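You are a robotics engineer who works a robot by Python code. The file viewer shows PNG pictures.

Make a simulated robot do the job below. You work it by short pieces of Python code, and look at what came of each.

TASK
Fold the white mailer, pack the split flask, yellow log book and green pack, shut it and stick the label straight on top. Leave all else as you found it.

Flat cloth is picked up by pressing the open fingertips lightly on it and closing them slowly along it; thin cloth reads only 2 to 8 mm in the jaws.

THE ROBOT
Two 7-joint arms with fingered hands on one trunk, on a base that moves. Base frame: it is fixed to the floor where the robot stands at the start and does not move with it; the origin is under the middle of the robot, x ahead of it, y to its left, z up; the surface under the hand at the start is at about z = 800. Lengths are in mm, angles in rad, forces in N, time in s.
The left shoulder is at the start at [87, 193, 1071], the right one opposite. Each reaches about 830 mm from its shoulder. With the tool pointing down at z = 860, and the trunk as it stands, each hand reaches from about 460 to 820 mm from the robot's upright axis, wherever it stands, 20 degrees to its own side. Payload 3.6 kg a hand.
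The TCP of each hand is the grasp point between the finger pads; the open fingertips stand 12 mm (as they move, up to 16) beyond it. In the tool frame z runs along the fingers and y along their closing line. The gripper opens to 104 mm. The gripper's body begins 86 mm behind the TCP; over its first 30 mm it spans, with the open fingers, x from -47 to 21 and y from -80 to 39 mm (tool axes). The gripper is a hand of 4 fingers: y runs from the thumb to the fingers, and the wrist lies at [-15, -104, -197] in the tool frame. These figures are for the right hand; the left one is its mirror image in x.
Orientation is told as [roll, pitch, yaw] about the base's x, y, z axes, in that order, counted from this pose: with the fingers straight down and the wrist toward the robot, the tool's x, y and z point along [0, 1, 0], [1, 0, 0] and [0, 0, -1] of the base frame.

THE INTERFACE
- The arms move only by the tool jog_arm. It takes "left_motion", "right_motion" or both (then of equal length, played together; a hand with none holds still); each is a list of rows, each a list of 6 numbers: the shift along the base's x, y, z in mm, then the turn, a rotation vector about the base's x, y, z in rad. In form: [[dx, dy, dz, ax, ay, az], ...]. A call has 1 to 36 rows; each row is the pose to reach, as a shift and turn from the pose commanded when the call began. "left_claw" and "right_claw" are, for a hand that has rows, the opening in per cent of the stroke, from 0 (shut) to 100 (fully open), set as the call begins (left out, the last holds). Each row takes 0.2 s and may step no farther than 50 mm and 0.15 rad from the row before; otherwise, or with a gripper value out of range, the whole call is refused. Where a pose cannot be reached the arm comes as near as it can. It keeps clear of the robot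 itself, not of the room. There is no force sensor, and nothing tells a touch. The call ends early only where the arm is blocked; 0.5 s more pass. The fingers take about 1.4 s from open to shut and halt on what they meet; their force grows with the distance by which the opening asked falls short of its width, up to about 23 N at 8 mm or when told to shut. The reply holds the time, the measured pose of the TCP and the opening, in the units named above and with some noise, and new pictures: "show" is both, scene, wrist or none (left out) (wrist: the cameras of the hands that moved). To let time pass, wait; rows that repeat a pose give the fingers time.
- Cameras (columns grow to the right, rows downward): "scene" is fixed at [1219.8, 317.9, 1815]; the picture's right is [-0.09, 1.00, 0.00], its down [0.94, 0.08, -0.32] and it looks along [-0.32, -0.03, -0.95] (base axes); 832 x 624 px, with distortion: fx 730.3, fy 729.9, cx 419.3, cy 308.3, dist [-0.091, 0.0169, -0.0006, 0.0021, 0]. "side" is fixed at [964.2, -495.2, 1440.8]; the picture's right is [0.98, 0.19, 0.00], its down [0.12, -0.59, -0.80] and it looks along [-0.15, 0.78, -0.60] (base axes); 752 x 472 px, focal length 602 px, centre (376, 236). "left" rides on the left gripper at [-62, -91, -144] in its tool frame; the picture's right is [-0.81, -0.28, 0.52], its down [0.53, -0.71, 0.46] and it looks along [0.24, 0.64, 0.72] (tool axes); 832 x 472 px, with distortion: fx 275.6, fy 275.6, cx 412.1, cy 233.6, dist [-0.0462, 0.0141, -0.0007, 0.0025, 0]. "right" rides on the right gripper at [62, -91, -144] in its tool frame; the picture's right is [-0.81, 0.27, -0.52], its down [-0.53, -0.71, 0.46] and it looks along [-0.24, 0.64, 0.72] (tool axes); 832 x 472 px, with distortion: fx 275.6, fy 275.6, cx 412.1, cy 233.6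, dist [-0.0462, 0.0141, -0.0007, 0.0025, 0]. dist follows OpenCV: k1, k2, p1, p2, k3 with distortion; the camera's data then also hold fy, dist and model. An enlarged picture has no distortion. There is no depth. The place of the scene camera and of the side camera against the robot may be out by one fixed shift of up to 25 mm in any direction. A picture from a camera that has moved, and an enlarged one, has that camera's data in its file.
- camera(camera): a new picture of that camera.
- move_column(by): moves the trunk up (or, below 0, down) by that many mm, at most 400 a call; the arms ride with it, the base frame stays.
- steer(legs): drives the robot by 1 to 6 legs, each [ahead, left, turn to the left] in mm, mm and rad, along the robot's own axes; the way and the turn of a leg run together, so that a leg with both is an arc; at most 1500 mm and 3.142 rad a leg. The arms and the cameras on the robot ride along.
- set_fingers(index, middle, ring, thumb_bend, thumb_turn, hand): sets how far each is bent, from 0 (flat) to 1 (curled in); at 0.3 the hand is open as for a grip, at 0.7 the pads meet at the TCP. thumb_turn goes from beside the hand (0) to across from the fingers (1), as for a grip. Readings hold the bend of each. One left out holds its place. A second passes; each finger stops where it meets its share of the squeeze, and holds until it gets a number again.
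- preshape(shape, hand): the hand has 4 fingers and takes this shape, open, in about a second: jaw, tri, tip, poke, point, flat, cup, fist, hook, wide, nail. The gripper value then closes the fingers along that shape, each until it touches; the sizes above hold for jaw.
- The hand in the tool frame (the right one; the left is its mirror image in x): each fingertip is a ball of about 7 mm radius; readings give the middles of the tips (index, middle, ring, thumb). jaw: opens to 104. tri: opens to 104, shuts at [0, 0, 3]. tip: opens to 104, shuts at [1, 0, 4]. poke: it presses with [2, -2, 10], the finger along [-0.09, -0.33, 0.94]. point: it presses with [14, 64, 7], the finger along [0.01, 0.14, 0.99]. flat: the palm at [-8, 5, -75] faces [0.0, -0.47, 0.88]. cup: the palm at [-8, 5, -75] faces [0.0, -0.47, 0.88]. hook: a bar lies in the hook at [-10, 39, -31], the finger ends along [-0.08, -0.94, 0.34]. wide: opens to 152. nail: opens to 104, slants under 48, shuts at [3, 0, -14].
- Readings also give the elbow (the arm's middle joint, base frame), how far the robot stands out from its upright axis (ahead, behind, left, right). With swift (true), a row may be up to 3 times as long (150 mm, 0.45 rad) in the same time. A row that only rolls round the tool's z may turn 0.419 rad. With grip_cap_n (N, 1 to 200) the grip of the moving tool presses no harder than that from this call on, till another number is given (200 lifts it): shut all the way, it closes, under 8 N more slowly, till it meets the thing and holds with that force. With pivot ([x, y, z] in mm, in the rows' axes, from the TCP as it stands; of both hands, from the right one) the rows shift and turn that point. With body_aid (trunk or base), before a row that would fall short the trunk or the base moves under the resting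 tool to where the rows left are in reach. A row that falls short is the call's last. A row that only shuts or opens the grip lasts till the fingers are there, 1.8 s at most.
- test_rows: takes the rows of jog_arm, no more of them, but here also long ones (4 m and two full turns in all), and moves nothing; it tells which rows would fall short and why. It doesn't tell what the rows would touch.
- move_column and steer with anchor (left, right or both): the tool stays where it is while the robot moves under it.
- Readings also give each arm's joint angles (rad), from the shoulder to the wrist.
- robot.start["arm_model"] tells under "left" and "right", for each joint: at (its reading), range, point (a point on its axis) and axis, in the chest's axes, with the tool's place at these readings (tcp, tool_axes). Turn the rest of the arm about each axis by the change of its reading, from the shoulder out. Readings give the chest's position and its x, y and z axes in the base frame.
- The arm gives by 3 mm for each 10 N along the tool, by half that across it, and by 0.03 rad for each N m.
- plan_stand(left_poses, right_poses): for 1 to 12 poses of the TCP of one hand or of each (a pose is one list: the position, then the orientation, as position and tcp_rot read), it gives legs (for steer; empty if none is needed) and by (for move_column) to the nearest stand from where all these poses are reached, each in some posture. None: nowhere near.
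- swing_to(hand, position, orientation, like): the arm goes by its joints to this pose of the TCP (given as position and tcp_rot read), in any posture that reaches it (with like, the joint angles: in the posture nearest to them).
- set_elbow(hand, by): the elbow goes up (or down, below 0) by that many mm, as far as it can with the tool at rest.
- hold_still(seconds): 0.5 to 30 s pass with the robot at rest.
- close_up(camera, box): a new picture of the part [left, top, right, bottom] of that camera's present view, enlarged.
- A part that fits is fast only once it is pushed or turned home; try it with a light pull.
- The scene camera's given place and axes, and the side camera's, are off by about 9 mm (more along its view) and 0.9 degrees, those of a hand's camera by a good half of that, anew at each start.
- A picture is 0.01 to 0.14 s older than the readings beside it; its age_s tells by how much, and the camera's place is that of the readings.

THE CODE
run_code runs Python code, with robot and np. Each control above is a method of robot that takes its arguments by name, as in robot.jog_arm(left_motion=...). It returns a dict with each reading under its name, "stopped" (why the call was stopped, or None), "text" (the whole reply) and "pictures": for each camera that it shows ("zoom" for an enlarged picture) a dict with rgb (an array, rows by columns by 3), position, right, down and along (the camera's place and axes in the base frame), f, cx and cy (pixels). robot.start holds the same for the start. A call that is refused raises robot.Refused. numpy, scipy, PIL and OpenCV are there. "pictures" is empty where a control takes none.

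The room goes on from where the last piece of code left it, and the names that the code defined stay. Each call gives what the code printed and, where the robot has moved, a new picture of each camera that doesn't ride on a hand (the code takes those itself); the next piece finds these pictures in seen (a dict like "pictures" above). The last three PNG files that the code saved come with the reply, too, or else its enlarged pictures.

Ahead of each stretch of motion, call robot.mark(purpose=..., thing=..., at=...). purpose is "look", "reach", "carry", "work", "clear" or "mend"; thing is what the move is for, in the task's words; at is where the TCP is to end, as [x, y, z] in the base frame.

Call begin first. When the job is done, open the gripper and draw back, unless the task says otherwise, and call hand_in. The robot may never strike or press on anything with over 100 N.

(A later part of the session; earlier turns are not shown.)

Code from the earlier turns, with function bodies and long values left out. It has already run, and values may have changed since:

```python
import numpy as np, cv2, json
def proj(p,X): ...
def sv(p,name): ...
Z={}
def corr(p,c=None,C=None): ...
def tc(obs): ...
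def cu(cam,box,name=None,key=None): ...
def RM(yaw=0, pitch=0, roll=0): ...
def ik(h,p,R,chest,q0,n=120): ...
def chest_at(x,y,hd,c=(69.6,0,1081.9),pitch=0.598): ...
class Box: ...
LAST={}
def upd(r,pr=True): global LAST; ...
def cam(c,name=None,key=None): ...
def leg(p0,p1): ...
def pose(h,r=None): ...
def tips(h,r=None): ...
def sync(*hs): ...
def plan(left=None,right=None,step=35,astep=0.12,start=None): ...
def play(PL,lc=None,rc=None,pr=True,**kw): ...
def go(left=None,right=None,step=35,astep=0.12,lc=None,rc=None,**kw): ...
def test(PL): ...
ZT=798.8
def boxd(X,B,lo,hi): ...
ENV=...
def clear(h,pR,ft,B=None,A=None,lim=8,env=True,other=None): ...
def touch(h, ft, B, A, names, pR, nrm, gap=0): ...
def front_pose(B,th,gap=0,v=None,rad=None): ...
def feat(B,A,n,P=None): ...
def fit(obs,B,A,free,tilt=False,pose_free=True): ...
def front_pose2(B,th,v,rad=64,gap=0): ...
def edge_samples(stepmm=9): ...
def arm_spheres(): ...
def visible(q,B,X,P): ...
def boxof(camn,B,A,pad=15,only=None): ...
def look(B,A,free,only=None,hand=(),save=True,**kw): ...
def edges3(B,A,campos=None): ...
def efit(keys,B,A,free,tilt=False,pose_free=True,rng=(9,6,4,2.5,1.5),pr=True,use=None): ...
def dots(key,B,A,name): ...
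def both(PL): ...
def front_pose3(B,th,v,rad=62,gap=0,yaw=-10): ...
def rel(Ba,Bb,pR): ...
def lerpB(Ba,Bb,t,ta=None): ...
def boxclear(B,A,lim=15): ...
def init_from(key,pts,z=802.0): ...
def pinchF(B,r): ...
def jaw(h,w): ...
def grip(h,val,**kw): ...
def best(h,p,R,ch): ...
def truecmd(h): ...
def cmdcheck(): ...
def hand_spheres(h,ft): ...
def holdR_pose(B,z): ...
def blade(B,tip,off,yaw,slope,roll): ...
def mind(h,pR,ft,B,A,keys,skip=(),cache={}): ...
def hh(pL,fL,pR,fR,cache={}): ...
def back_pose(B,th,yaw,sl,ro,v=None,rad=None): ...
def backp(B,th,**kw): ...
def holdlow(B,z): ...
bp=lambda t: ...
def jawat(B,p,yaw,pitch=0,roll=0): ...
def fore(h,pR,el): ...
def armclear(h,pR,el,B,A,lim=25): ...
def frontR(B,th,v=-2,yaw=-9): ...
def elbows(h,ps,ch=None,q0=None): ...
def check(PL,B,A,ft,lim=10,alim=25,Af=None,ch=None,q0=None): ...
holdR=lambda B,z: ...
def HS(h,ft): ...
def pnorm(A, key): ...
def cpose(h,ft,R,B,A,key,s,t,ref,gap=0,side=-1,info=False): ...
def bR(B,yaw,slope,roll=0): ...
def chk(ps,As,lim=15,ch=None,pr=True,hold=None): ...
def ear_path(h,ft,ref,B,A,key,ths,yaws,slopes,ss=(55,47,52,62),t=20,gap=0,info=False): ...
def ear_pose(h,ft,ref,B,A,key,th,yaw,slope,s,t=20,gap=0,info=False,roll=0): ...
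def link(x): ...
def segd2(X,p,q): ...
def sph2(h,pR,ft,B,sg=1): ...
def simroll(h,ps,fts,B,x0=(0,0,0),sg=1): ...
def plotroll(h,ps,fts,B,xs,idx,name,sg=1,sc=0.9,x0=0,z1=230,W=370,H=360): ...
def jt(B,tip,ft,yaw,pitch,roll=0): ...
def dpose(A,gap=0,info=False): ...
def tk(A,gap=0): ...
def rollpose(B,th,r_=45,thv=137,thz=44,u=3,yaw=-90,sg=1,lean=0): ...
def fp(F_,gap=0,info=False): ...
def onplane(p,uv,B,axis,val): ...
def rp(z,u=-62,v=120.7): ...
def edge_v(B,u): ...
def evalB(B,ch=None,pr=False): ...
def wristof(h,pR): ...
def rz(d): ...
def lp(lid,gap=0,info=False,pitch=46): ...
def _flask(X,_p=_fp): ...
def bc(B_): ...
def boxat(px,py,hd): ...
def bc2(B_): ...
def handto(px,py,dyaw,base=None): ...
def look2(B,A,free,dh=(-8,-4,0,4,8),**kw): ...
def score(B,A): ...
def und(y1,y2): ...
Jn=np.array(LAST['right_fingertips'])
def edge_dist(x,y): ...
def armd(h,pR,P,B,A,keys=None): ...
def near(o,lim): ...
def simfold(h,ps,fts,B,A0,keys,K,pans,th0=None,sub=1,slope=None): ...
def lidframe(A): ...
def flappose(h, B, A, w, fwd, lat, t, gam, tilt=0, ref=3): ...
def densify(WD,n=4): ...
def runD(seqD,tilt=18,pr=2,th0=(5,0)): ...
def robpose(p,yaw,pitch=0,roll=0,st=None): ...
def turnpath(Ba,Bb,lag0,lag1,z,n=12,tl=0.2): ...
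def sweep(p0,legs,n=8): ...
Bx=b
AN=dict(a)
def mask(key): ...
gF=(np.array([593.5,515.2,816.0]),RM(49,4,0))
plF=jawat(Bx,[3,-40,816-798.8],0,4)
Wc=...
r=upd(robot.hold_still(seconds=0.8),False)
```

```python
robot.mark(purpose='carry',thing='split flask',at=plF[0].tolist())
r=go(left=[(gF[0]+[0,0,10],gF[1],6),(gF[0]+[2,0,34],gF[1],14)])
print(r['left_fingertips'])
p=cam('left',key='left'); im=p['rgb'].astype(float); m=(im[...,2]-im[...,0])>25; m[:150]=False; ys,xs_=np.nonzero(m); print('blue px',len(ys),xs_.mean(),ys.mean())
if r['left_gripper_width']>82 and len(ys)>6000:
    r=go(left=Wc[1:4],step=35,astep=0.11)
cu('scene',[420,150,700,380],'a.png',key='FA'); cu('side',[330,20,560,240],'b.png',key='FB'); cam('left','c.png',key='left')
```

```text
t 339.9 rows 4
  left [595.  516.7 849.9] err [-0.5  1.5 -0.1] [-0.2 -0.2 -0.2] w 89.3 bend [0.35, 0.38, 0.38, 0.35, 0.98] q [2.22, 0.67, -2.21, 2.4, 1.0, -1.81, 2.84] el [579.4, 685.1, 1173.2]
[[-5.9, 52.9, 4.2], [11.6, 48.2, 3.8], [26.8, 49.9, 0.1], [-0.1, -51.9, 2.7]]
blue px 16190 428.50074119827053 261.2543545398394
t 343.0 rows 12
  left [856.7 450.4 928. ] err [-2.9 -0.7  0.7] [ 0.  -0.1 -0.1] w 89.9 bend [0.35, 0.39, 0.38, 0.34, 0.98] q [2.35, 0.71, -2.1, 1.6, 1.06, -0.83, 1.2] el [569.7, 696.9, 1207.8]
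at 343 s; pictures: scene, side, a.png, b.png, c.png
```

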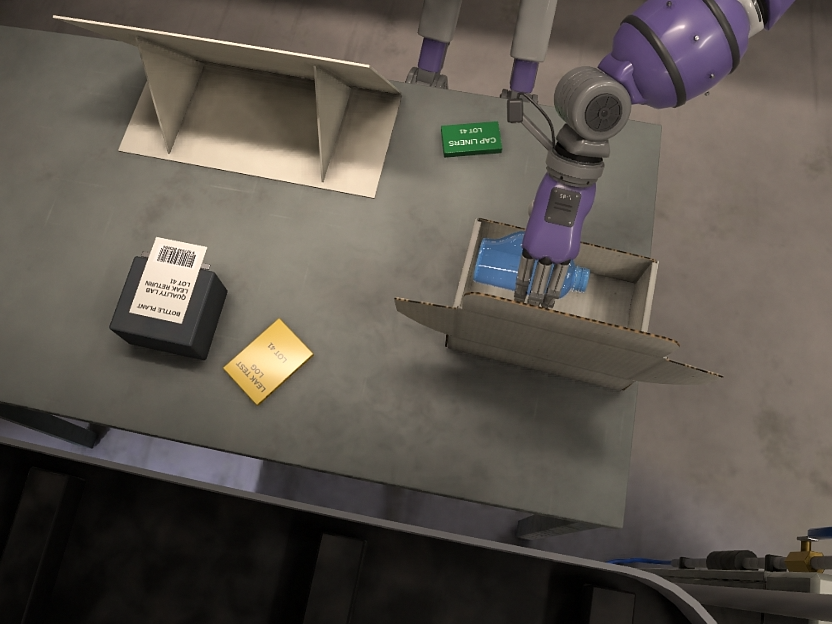

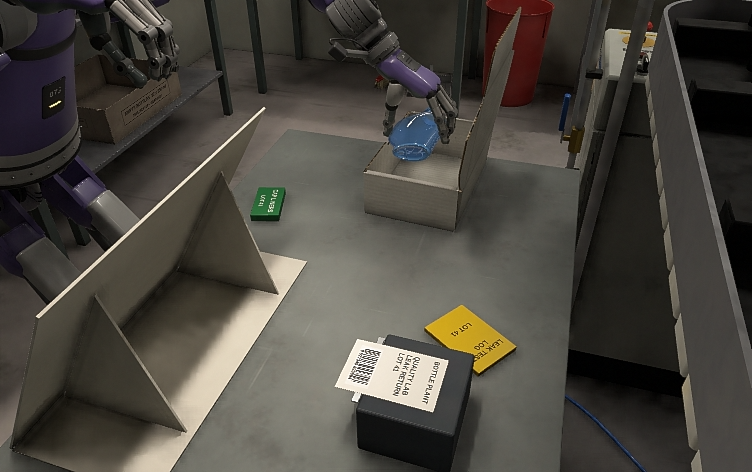

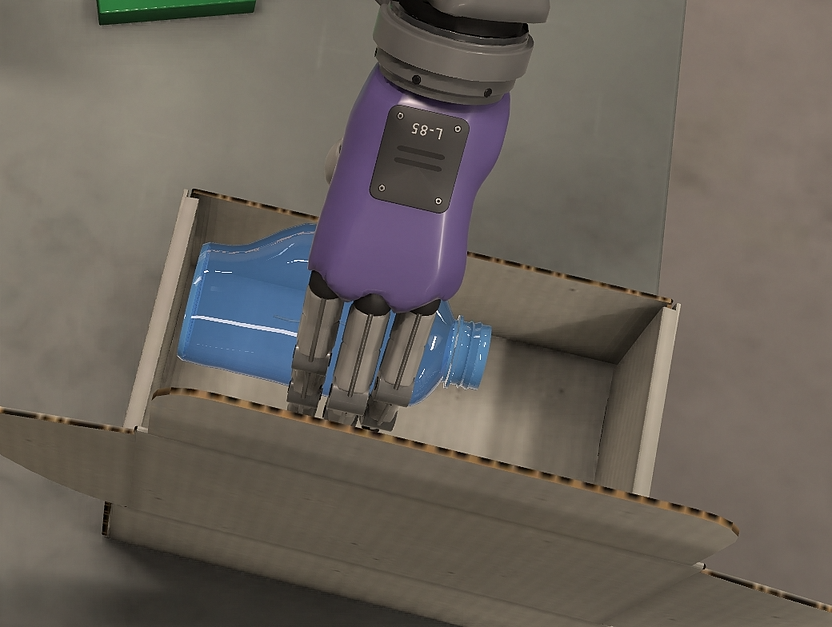

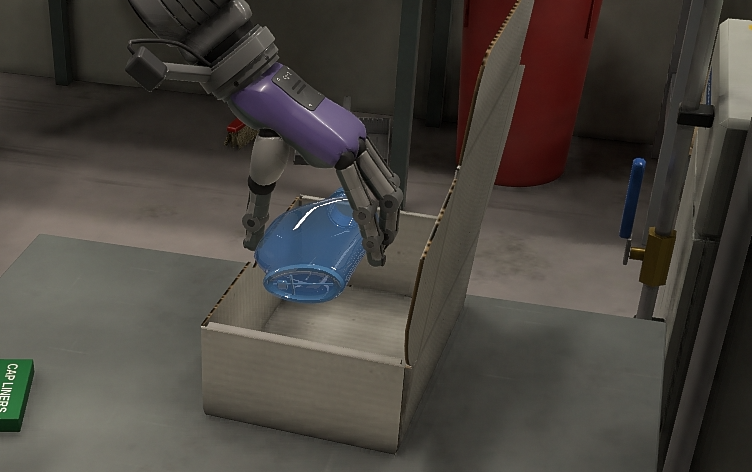

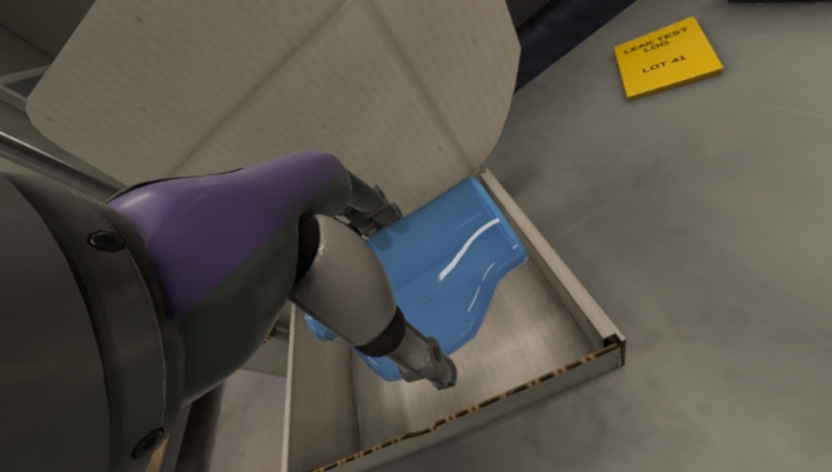

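```python
zb=Bx.b(pose('left')[0]); print(zb)
for nm,uv,z in(('base back',(179,355),132),('base front',(203,246),123),('neck end',(486,360),130),('neck end2',(491,330),130)): print(nm,onplane(Z['FA'],uv,Bx,2,z))
for nm,uv in(('R wall inner front',(198,200)),('R wall inner back',(146,428)),('L wall inner front',(664,309)),('L wall inner back',(634,494))): print(nm,onplane(Z['FA'],uv,Bx,2,83))
```

```text
[-17.8 -41.2 125.7]
base back [  26.  -108.5  132. ]
base front [ -35.2 -110.3  123. ]
neck end [ -8.4  31.3 130. ]
neck end2 [-23.9  30.9 130. ]
R wall inner front [ -77.8 -119.3   83. ]
R wall inner back [  48.1 -116.3   83. ]
L wall inner front [-77.7 119.1  83. ]
L wall inner back [ 21.7 119.7  83. ]
at 343 s; pictures: none, as the robot has not moved
```

```python
plF=jawat(Bx,[3.5,-40,16.3],0,4)
r=go(left=[jawat(Bx,[3.5,-40,100],0,4)+(25,),jawat(Bx,[3.5,-40,34],0,4)+(24,),plF+(8,)])
print(Bx.b(pose('left')[0]))
cu('scene',[420,150,700,380],'a.png',key='FA'); cu('side',[330,20,560,240],'b.png',key='FB'); cam('left','c.png',key='left')
```

```text
t 344.8 rows 7
  left [879.5 447.7 819.4] err [ 1.6 -0.2  0.8] [ 0.  -0.1 -0. ] w 88.2 bend [0.35, 0.39, 0.38, 0.36, 0.98] q [2.1, 0.61, -2.1, 1.38, 0.89, -0.66, 1.3] el [587.8, 666.9, 1145.4]
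[  5.1 -40.   17.1]
at 345 s; pictures: scene, side, a.png, b.png, c.png
```

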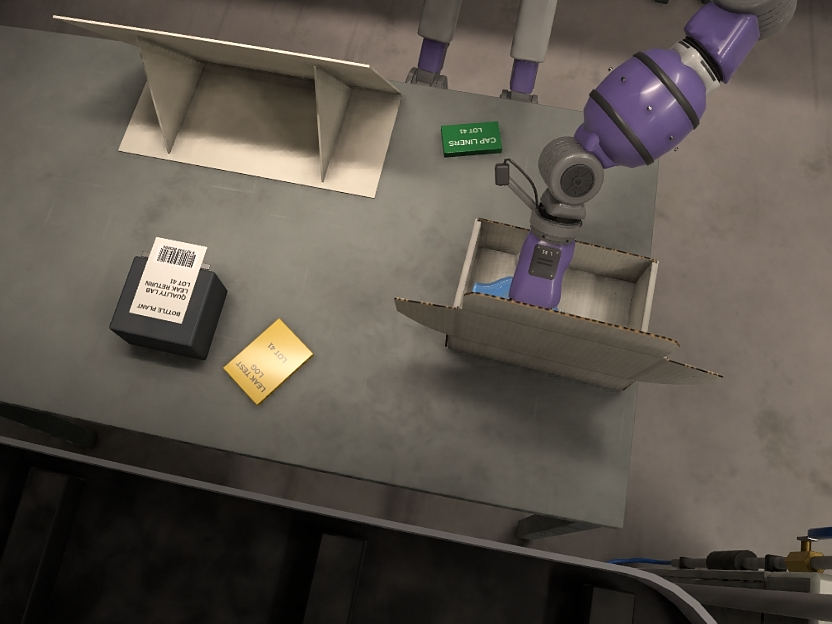

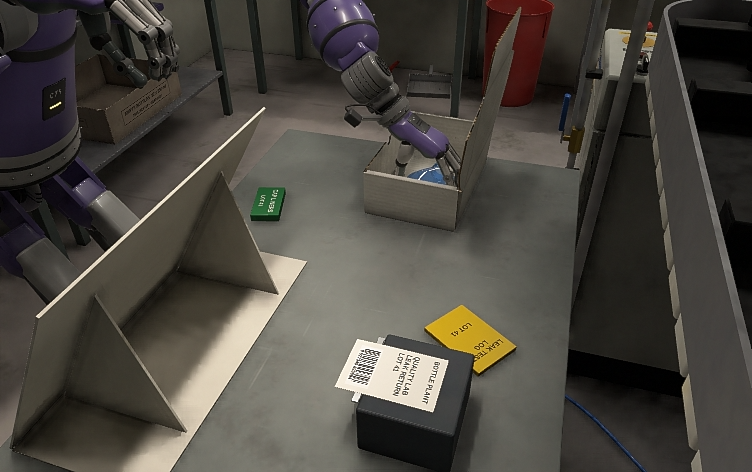

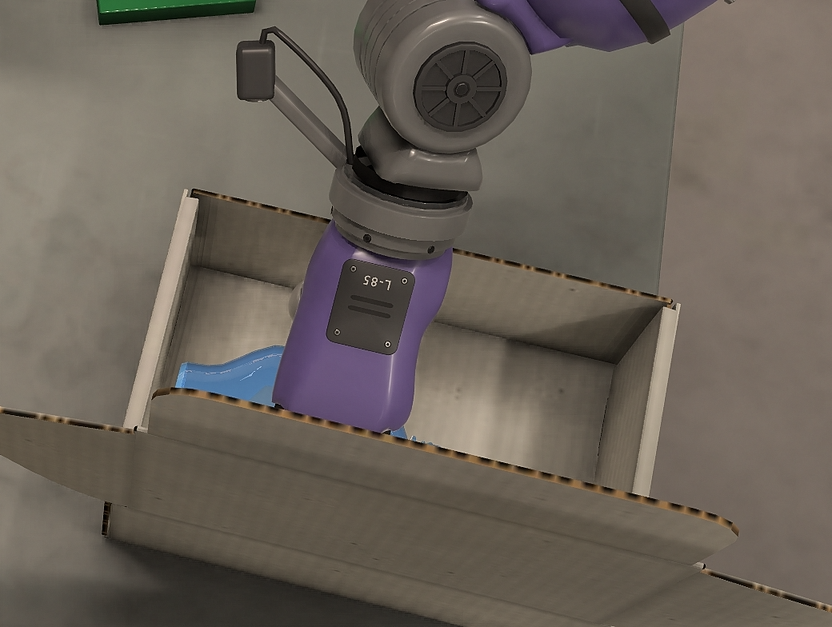

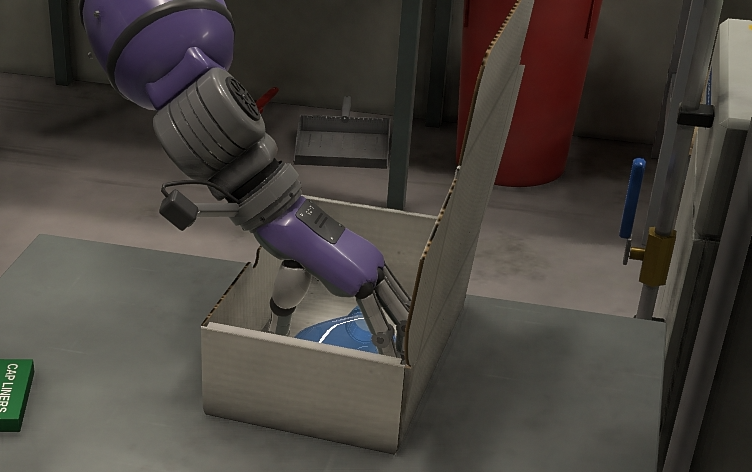

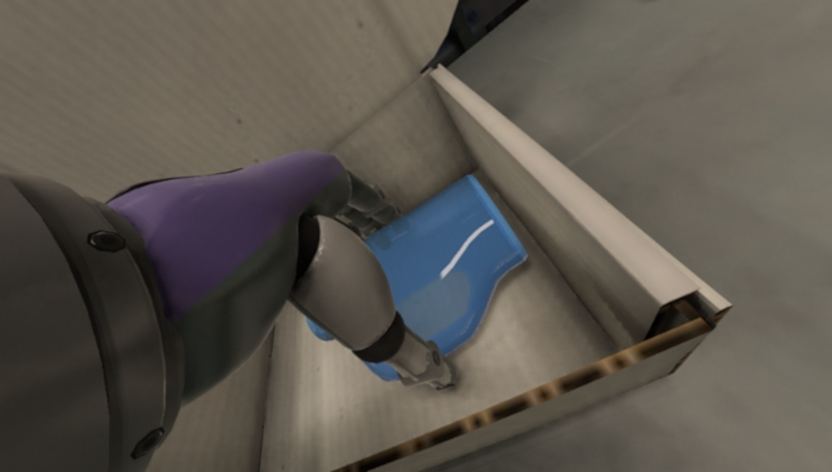

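```python
cu('scene',[95,225,325,415],'a.png',key='KA'); cu('side',[325,290,535,472],'b.png',key='KB')
```

```text
at 345 s; pictures: a.png, b.png
```

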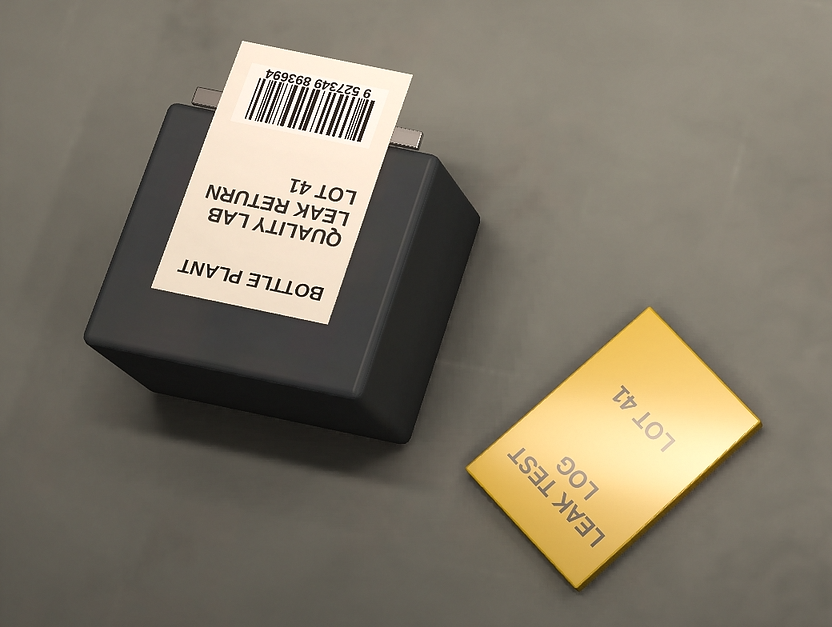

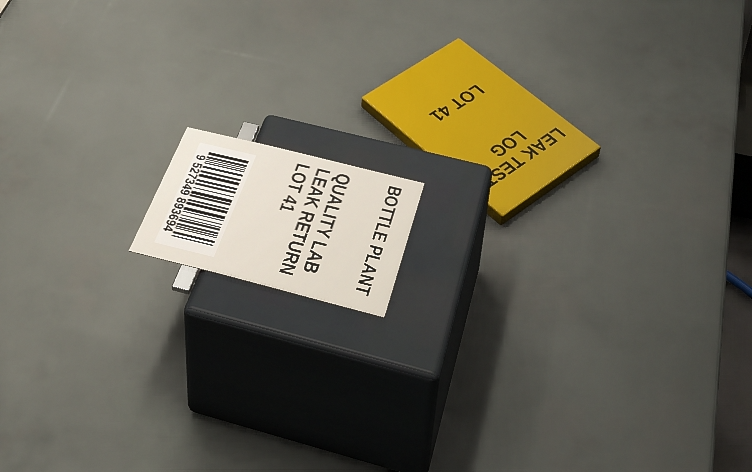

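```python
for nm,u1,u2 in(('book near-right',(651,307),(362,96)),('book near-left',(761,423),(459,39)),('book far-left',(577,586),(599,148)),('book far-right',(468,467),(500,215)),
  ('label near R',(242,41),(129,251)),('label near L',(412,74),(187,127)),('label far L',(328,324),(424,183)),('label far R',(151,288),(385,317)),
  ('disp near L',(436,157),(264,117)),('disp far L',(360,395),(490,168)),('disp far R',(85,340),(437,378)),('disp near R',(170,105),(185,308)),('bar L',(423,132),(242,122)),('bar R',(196,87),(173,286))):
    X,e=tc([('KA',)+u1,('KB',)+u2]); print(nm,X,np.round(e,1))
```

```text
book near-right [920.1 110.7 806.5] [0.2 0.2]
book near-left [968.2 165.5 805.6] [0.2 0.2]
book far-left [1045.7   97.2  805.6] [0.1 0.1]
book far-right [997.9  42.6 805.9] [0.4 0.4]
label near R [837.3 -64.9 873.2] [0.2 0.2]
label near L [846.7  10.1 873.7] [0.2 0.2]
label far L [959.4  -4.2 874.4] [0.1 0.1]
label far R [950.2 -79.4 874.5] [0.2 0.2]
disp near L [881.3  25.8 870.6] [0.5 0.5]
disp far L [987.7  13.2 871.4] [0.6 0.6]
disp far R [ 973.8 -102.7  871.9] [0.3 0.3]
disp near R [868.1 -89.4 872.9] [0.5 0.5]
bar L [871.6  19.  872.5] [0.1 0.1]
bar R [860.1 -79.8 873.8] [0.2 0.2]
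at 345 s; pictures: none, as the robot has not moved
```

```python
ENV['disp']=lambda X:boxd(X,Box(928,-38.3,-6.9,ZT),[-56,-61,0],[56,61,76])
ENV['book']=lambda X:boxd(X,Box(983,104,-41.3,ZT),[-52,-36.5,0],[52,36.5,7.3])
ENV.pop('flask',None)
BK=Box(983,104,-41.3,798.8)
JW=np.array([[-6,68,2],[11,68,3],[27.5,69,-1],[0,-69,1.]])
gB=jawat(BK,[0,-7,10.5],0,0)
pre=(np.array([800,320,945.]),RM(-30,0,0))
Wb=[(np.array([900,190,900.]),RM(-39,0,0)),(gB[0]+[-6,5,40],gB[1]),gB]
PLb=plan(left=Wb,step=40,start={'left':pre})['left']
for st in((183,384,-55),(195,380,-55),(195,380,-60),(200,365,-55),(205,360,-52)):
    ch=chest_at(*st,(56.5,0,1165.6),0.507); q=np.array(LAST['left_joint angles']); mn={}
    for p in [pre]+PLb:
        q,e,an,P=ik('left',p[0],p[1],ch,q); o=armd('left',p,P,Bx,AN)
        for k,v in o.items(): mn[k]=min(mn.get(k,1e9),v)
    print(st,'edge %.0f d %.0f err %.0f'%(edge_dist(*st[:2]),np.linalg.norm(wristof('left',gB)-P[1]),e),np.round(q,1),P[3].round(),near(mn,90))
for p in [pre]+PLb: print(p[0].round(),clear('left',p,JW,Bx,AN,lim=60))
```

```text
(183, 384, -55) edge 331 d 604 err 1 [ 1.8  0.6 -2.   0.2  2.2 -0.6 -0.3] [ 656.  302. 1078.] {'dR': 72, 'guide': 9}
(195, 380, -55) edge 319 d 592 err 0 [ 1.9  0.7 -2.1  0.6  2.  -0.5  0. ] [ 691.  340. 1108.] {'dR': 63, 'guide': 54}
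(195, 380, -60) edge 319 d 582 err 0 [ 2.   0.9 -2.1  0.7  2.  -0.5  0.1] [ 703.  346. 1122.] {'dR': 61, 'guide': 68}
(200, 365, -55) edge 312 d 582 err 0 [ 2.   0.8 -2.1  0.7  1.9 -0.5  0.1] [ 704.  348. 1120.] {'dR': 61, 'guide': 69}
(205, 360, -52) edge 307 d 582 err 0 [ 2.   0.8 -2.1  0.7  1.9 -0.5  0.2] [ 706.  350. 1119.] {'dR': 60, 'guide': 71}
[800. 320. 945.] 
[822. 292. 935.] dR:ring3 40; guide:camera 51
[844. 263. 925.] dR:ring2 36; guide:camera 40
[866. 235. 916.] dR:palm 44; guide:camera 46
[887. 206. 906.] dR:palm 52
[909. 179. 894.] dR:flange 58
[931. 153. 878.] dR:flange 59
[953. 127. 863.] table:middle_tip 54; disp:index_tip 56; book:middle_tip 47
[973. 103. 846.] table:middle_tip 37; disp:index2 40; book:middle_tip 31
[978.  99. 809.] table:middle_tip 0; disp:index2 39; book:index3 7
at 345 s; pictures: none, as the robot has not moved
```

```python
robot.mark(purpose='clear',thing='split flask',at=Bx.w(3,-40,125).tolist())
p0_=jawat(Bx,[2.5,-40,17],0,4)
r=play({'left':[p0_,p0_]+plan(left=[jawat(Bx,[2,-40,45],0,4)+(14,),jawat(Bx,[0,-40,105],0,3)+(30,)],start={'left':p0_})['left']},lc=100)
if not r['stopped']:
    robot.mark(purpose='reach',thing='yellow log book',at=gB[0].tolist())
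    r=go(left=[jawat(Bx,[-20,-70,135],-5,2),pre],step=40)
b,a=look(Bx,AN,['F','B','lid'],hand=('left',),save=False); Bx=b; AN=dict(a)
cu('scene',[420,150,700,380],'a.png',key='FA'); cu('side',[330,20,560,240],'b.png',key='FB'); cam('left','c.png',key='left')
```

```text
t 346.7 rows 7
  left [874.4 450.2 904.5] err [-0.   1.7 -2.8] [ 0.1  0.1 -0. ] w 96.3 bend [0.32, 0.3, 0.3, 0.35, 0.97] q [2.3, 0.66, -2.11, 1.48, 1.11, -0.77, 1.14] el [575.8, 680.7, 1193.7]
t 348.8 rows 5
  left [802.4 324.  945.1] err [2.4 4.  0.1] [-0.  0.  0.] w 96.3 bend [0.32, 0.3, 0.3, 0.35, 0.97] q [2.36, 0.5, -2.02, 1.59, 1.29, -0.8, 0.94] el [586.2, 634.2, 1223.5]
box [881.6 487.2 802.3] -9.83 tilt [0. 0.] {'F': 87.3, 'eFL': 90, 'B': 85.4, 'eBL': 90, 'eBR': 90, 'eFR': 90, 'lid': -0.6, 'dL': 1.6, 'dR': 0.7, 'tuck': 0, 'oL': 87.2, 'iL': 180, 'bL': 76, 'oR': 89.8, 'iR': 179.8, 'bR': 80} cost 76 n 713
at 351 s; pictures: scene, side, a.png, b.png, c.png
```

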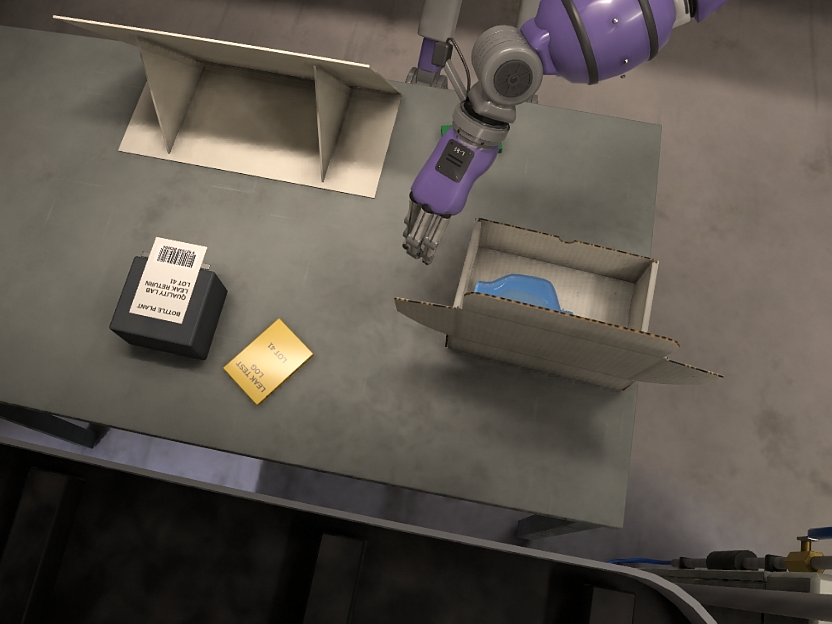

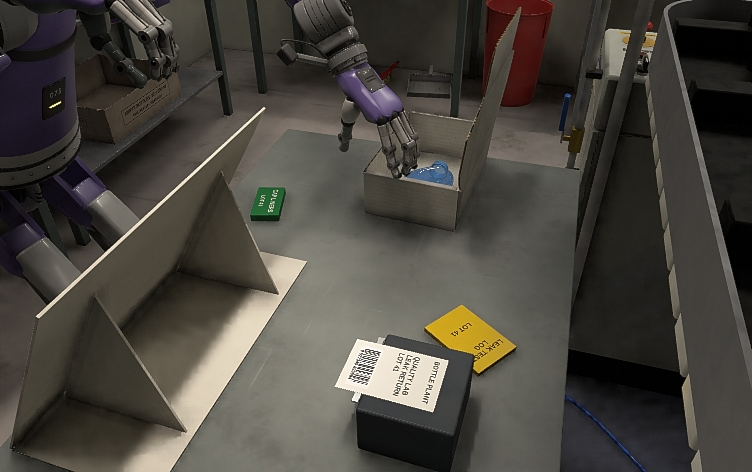

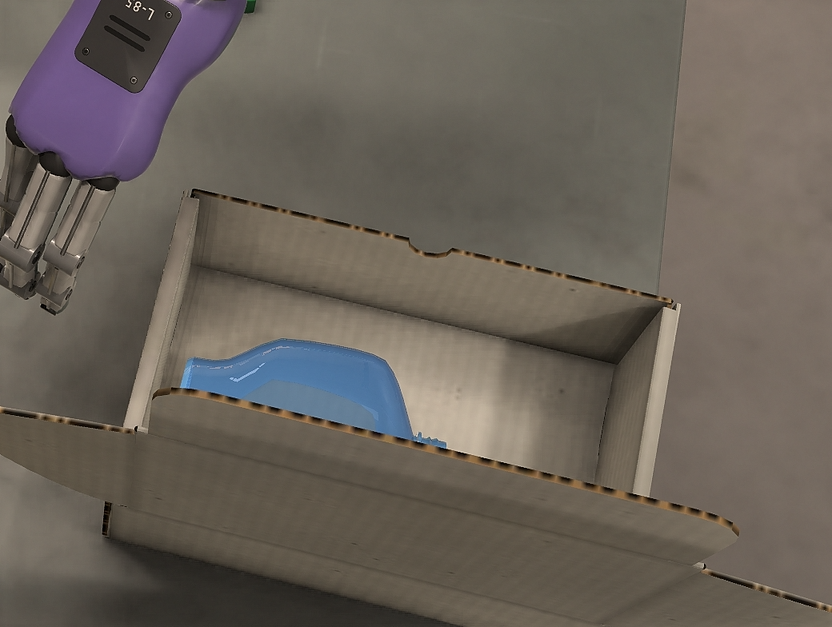

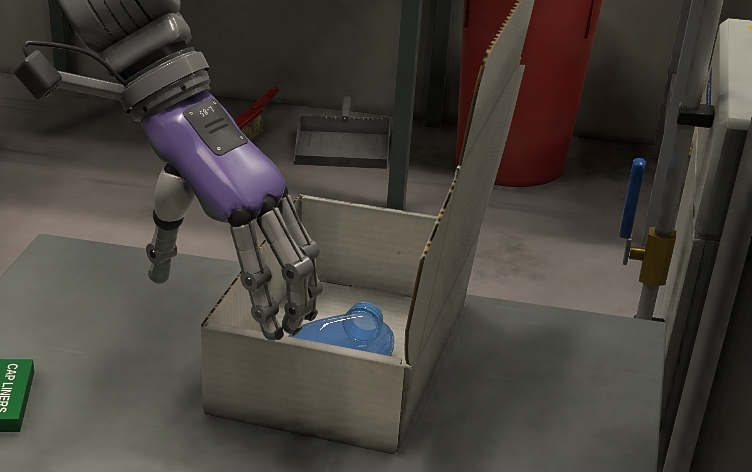

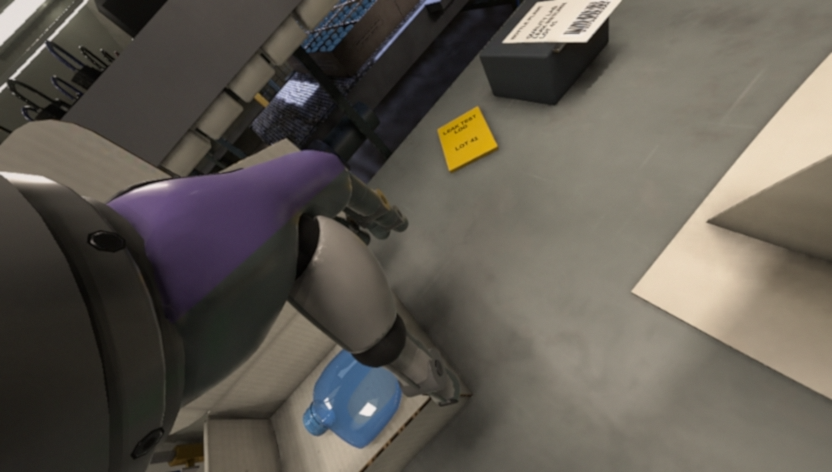

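```python
p0=LAST['robot x, y, heading']; lg=leg(p0,(199,370,np.radians(-58))); print(lg)
r=upd(robot.steer(legs=[lg],anchor='left')); print(r['robot x, y, heading'],r['chest position'])
r=upd(robot.preshape(shape='wide',hand='left'),False); print(r['left_fingertips'],r['left_gripper_width'],r['left_bend'])
sync(); cmdcheck()
PL=plan(left=Wb,step=40); test(PL); EL=check(PL,Bx,AN,{'left':JW,'right':Jn},lim=30,alim=55)
```

```text
[22.00648186228495, -2.6436565286194598, -0.8242909661567113]
t 360.6 stopped None
  left [802.2, 322.1, 945.1] [-0.1, -0.2, -30.7] w 96.2 q [2.68, 2.05, -2.02, 2.22, 1.01, -1.31, 0.7] el [598.3, 643.8, 1075.4]
  right [272.8, -122.4, 1159.7] [-0.1, -24.9, -48.1] w 29.2 q [2.64, 1.34, -1.56, 2.44, 1.18, -1.22, 1.05] el [-133.3, -17.6, 1212.6]
[196.5, 372.8, -1.019] [229.4, 325.1, 1165.7]
[[-6.2, 82.2, -14.8], [11.4, 82.1, -12.8], [28.5, 80.9, -14.8], [-3.3, -82.6, -14.7]] 150.9 [0.15, 0.16, 0.15, 0.0, 1.0]
left true-mine [-0.2 -0.8  0.1]
right true-mine [-0.7  0.7  0.5]
every row is in reach
left fingertips at the last pose, as now bent (base frame): [[1036.0, 39.0, 824.0], [1047.0, 52.0, 822.0], [1058.0, 66.0, 825.0], [914.0, 150.0, 824.0]]
8 L table:middle_tip 0; book:index3 7
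at 362 s; pictures: scene, side
```

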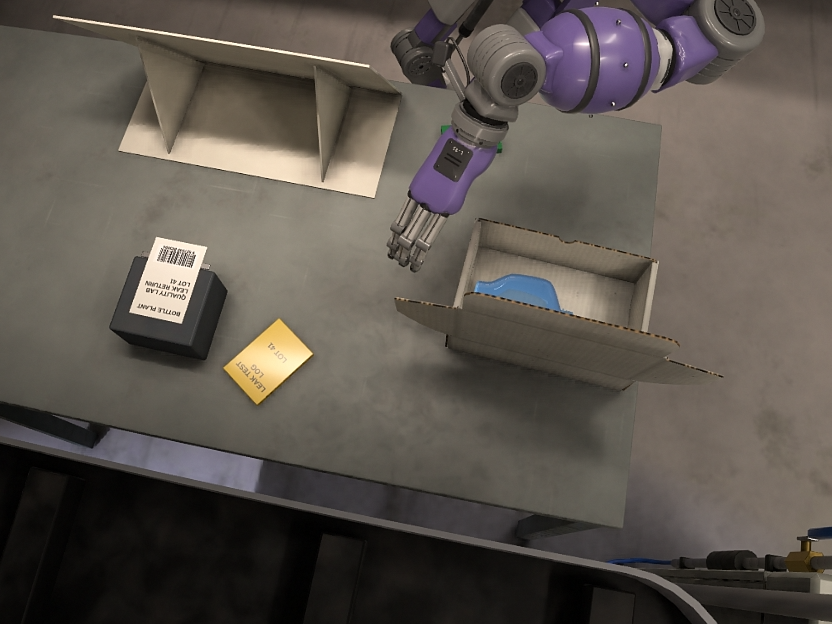

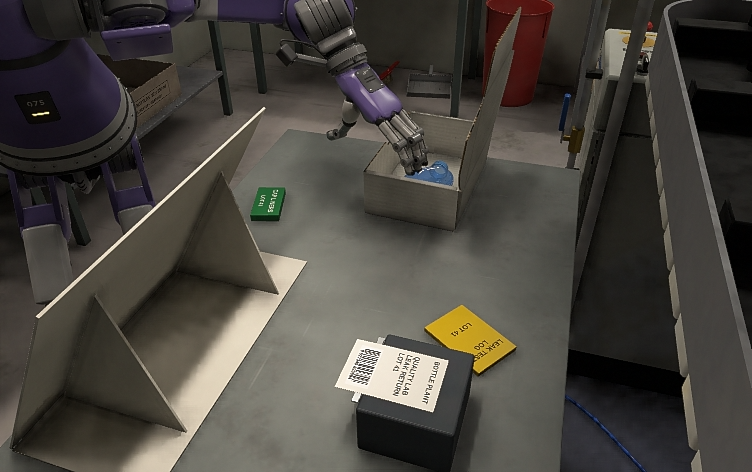

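```python
W=[(np.array([850,250,922.]),RM(-37,0,0),32),(np.array([915,175,885.]),RM(-40,0,0)),(gB[0]+[-3,3,30],gB[1],30)]
r=go(left=W,step=40,lc=78)
print(r['left_fingertips'],[BK.b(t) for t in tips('left')])
cu('scene',[170,250,380,425],'a.png',key='KA'); cu('side',[360,200,560,390],'b.png',key='KB'); cam('left','c.png',key='left')
```

```text
t 363.9 rows 9
  left [974.3 100.4 840.1] err [-1.1 -1.3  0.8] [0.1 0.2 0.1] w 117.0 bend [0.27, 0.26, 0.25, 0.1, 0.98] q [2.03, 0.96, -2.0, 0.87, 1.7, -0.56, 0.27] el [711.2, 372.0, 1133.3]
[[-6.1, 66.1, -0.7], [11.2, 66.4, 0.1], [27.8, 67.7, -3.6], [-0.2, -66.8, -1.8]] [array([ 62. , -14.4,  41.8]), array([62.2,  2.9, 41. ]), array([63.5, 19.5, 44.7]), array([-71. ,  -8.8,  43.3])]
at 364 s; pictures: scene, side, a.png, b.png, c.png
```

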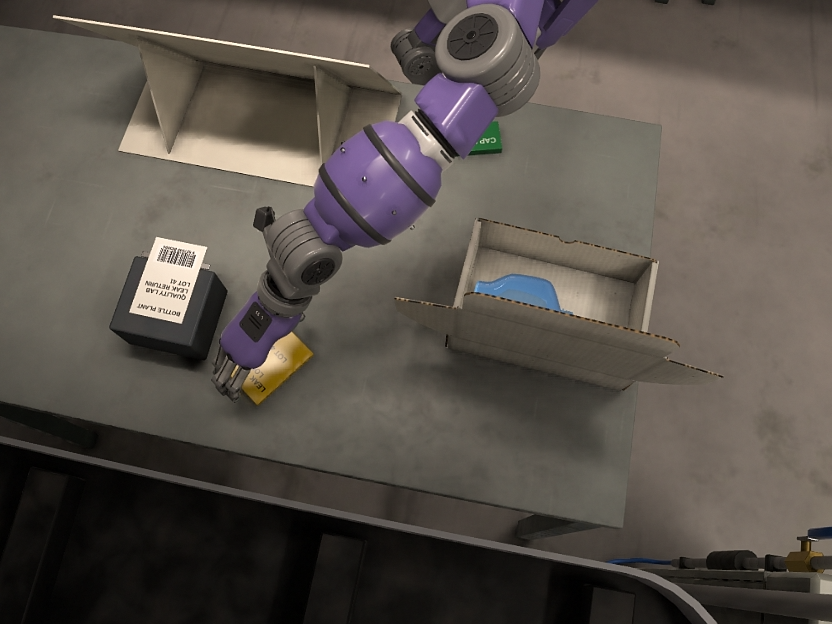

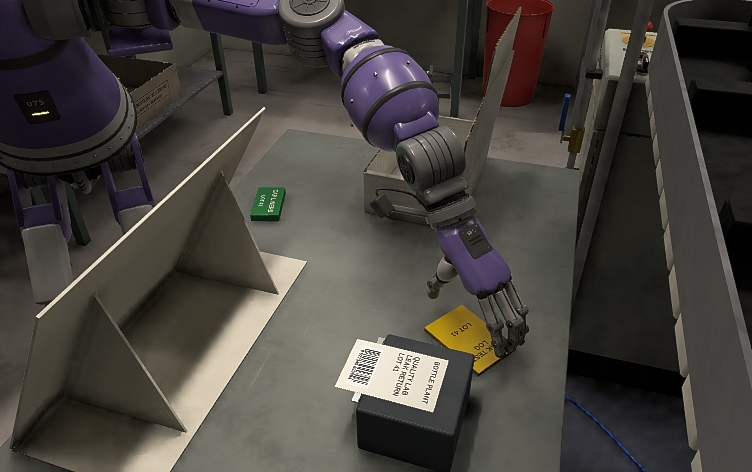

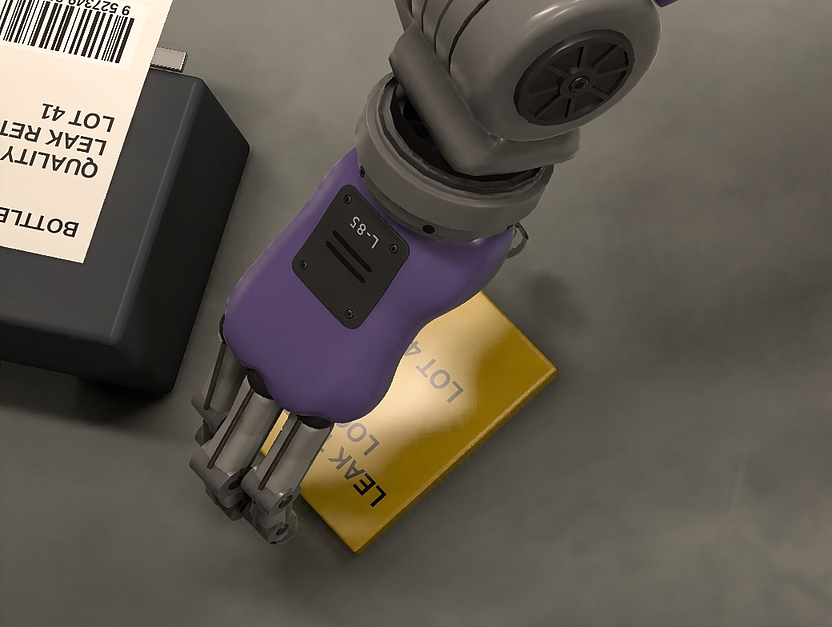

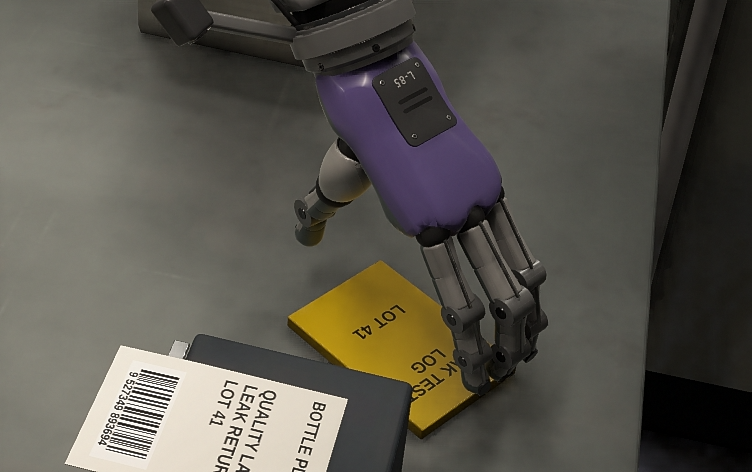

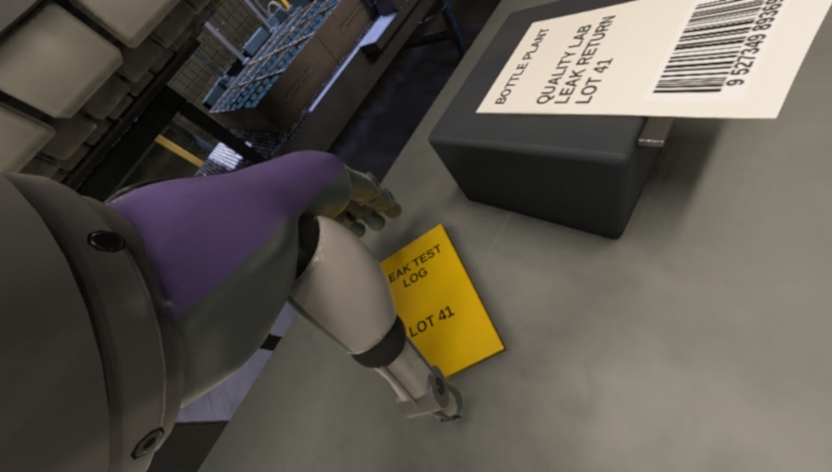

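```python
for uv in((441,225),(504,349),(445,377)): print(onplane(Z['left'],uv,BK,2,7.3))
def drawtips(key,h,name,extra=()):
    q=corr(Z[key]); im=q['rgb'].copy()
    for X,c in [(t,(0,255,0)) for t in tips(h)]+[(np.array(t),(255,0,0)) for t in extra]:
        uv=proj(q,X)[0]; rad=7*q['f']/((X-q['position'])@q['along']); cv2.circle(im,(int(uv[0]),int(uv[1])),int(rad),c,1,cv2.LINE_AA)
    sv(im,name)
gB=jawat(BK,[0,-7,9.0],0,1,-3)
Jw=np.array(LAST['left_fingertips']); ex=[gB[0]+gB[1]@j for j in Jw]; print([BK.b(x) for x in ex])
drawtips('KA','left','a.png',ex); drawtips('KB','left','b.png',ex); drawtips('left','left','c.png',ex)
```

```text
[ 54.4 -34.5   7.3]
[-49.9 -35.6   7.3]
[-49.8   5.3   7.3]
[array([ 66.1, -13. ,  11.2]), array([66.4,  4.2,  9.5]), array([67.6, 21. , 12.3]), array([-66.8,  -7.2,   9.6])]
at 364 s; pictures: a.png, b.png, c.png
```

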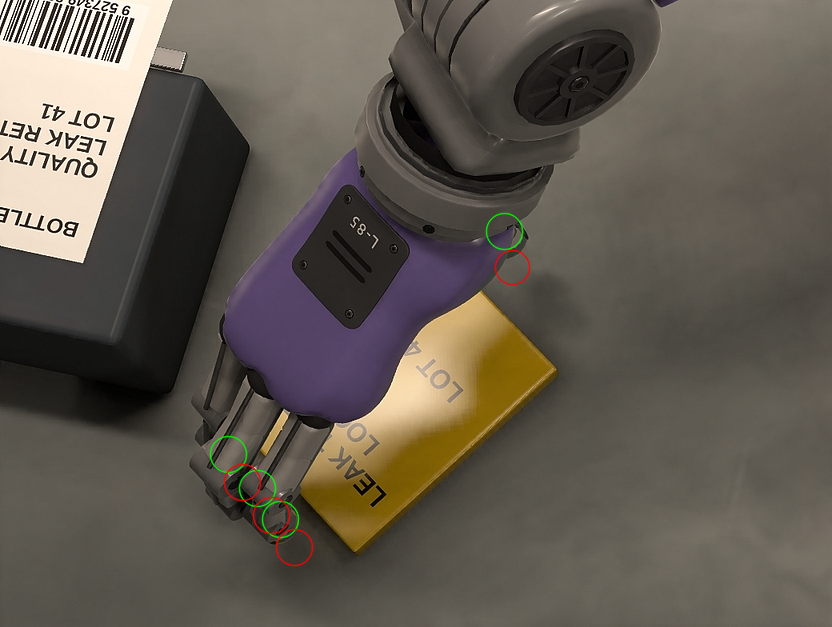

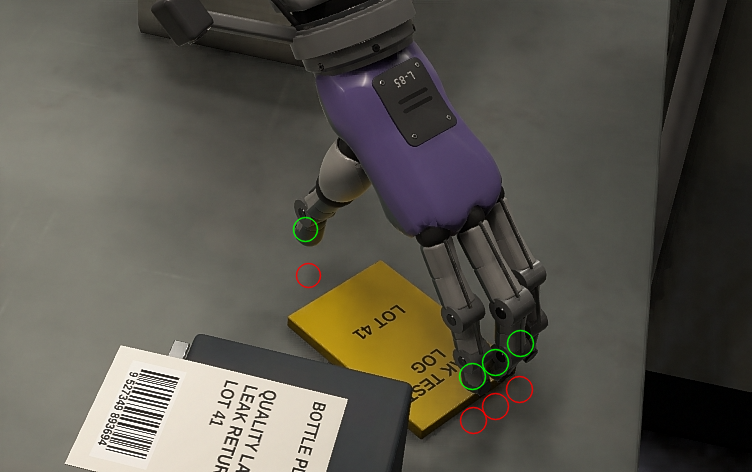

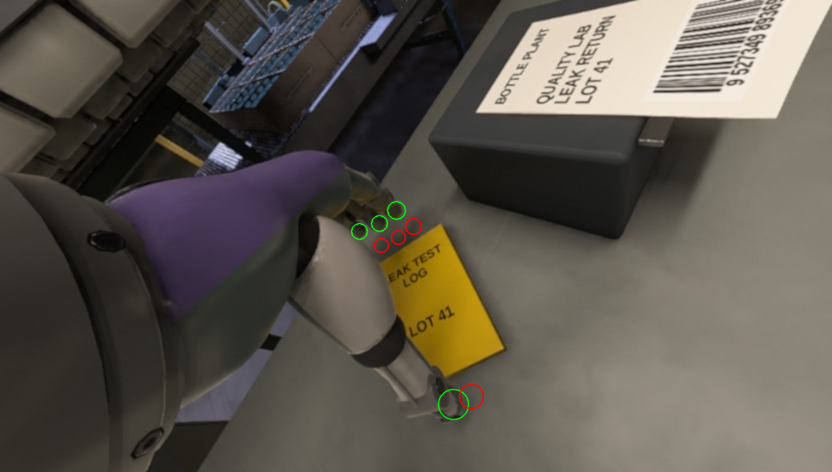

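```python
gB=jawat(BK,[1.5,-6,8.8],0,1,-3)
r=go(left=[(gB[0]+[0,0,10],gB[1],14),gB+(6,)])
print([BK.b(t) for t in tips('left')])
if not r['stopped']:
    r=grip('left',0,grip_cap_n=15)
print(r['left_fingertips'],[BK.b(t) for t in tips('left')])
cu('scene',[170,250,380,425],'a.png',key='KA'); cu('side',[400,260,560,390],'b.png',key='KB'); cam('left','c.png',key='left')
```

```text
t 365.1 rows 4
  left [980.2  99.  806.8] err [ 0.   0.5 -0.8] [-0.1 -0.1 -0.1] w 117.0 bend [0.27, 0.26, 0.25, 0.1, 0.98] q [1.87, 0.92, -1.88, 0.73, 1.85, -0.51, 0.08] el [707.6, 355.4, 1104.7]
[array([ 67.3, -11.7,  10.3]), array([67.6,  5.6,  8.6]), array([68.8, 22.3, 11.5]), array([-65.6,  -5.7,   8.5])]
t 366.1 rows 1
  left [981.4  97.4 809.3] err [ 1.2 -1.1  1.7] [-0.1 -0.2  0.1] w 105.4 bend [0.32, 0.29, 0.32, 0.24, 0.97] q [1.88, 0.92, -1.88, 0.73, 1.84, -0.5, 0.09] el [709.7, 359.6, 1104.7]
[[-5.9, 57.9, 2.8], [11.2, 60.8, 3.4], [26.5, 56.0, 0.6], [0.1, -61.0, 0.5]] [array([ 61.1, -11.9,   9.3]), array([64. ,  5.1,  7.9]), array([59.1, 20.5,  9.8]), array([-57.8,  -6.1,   8.7])]
at 366 s; pictures: scene, side, a.png, b.png, c.png
```

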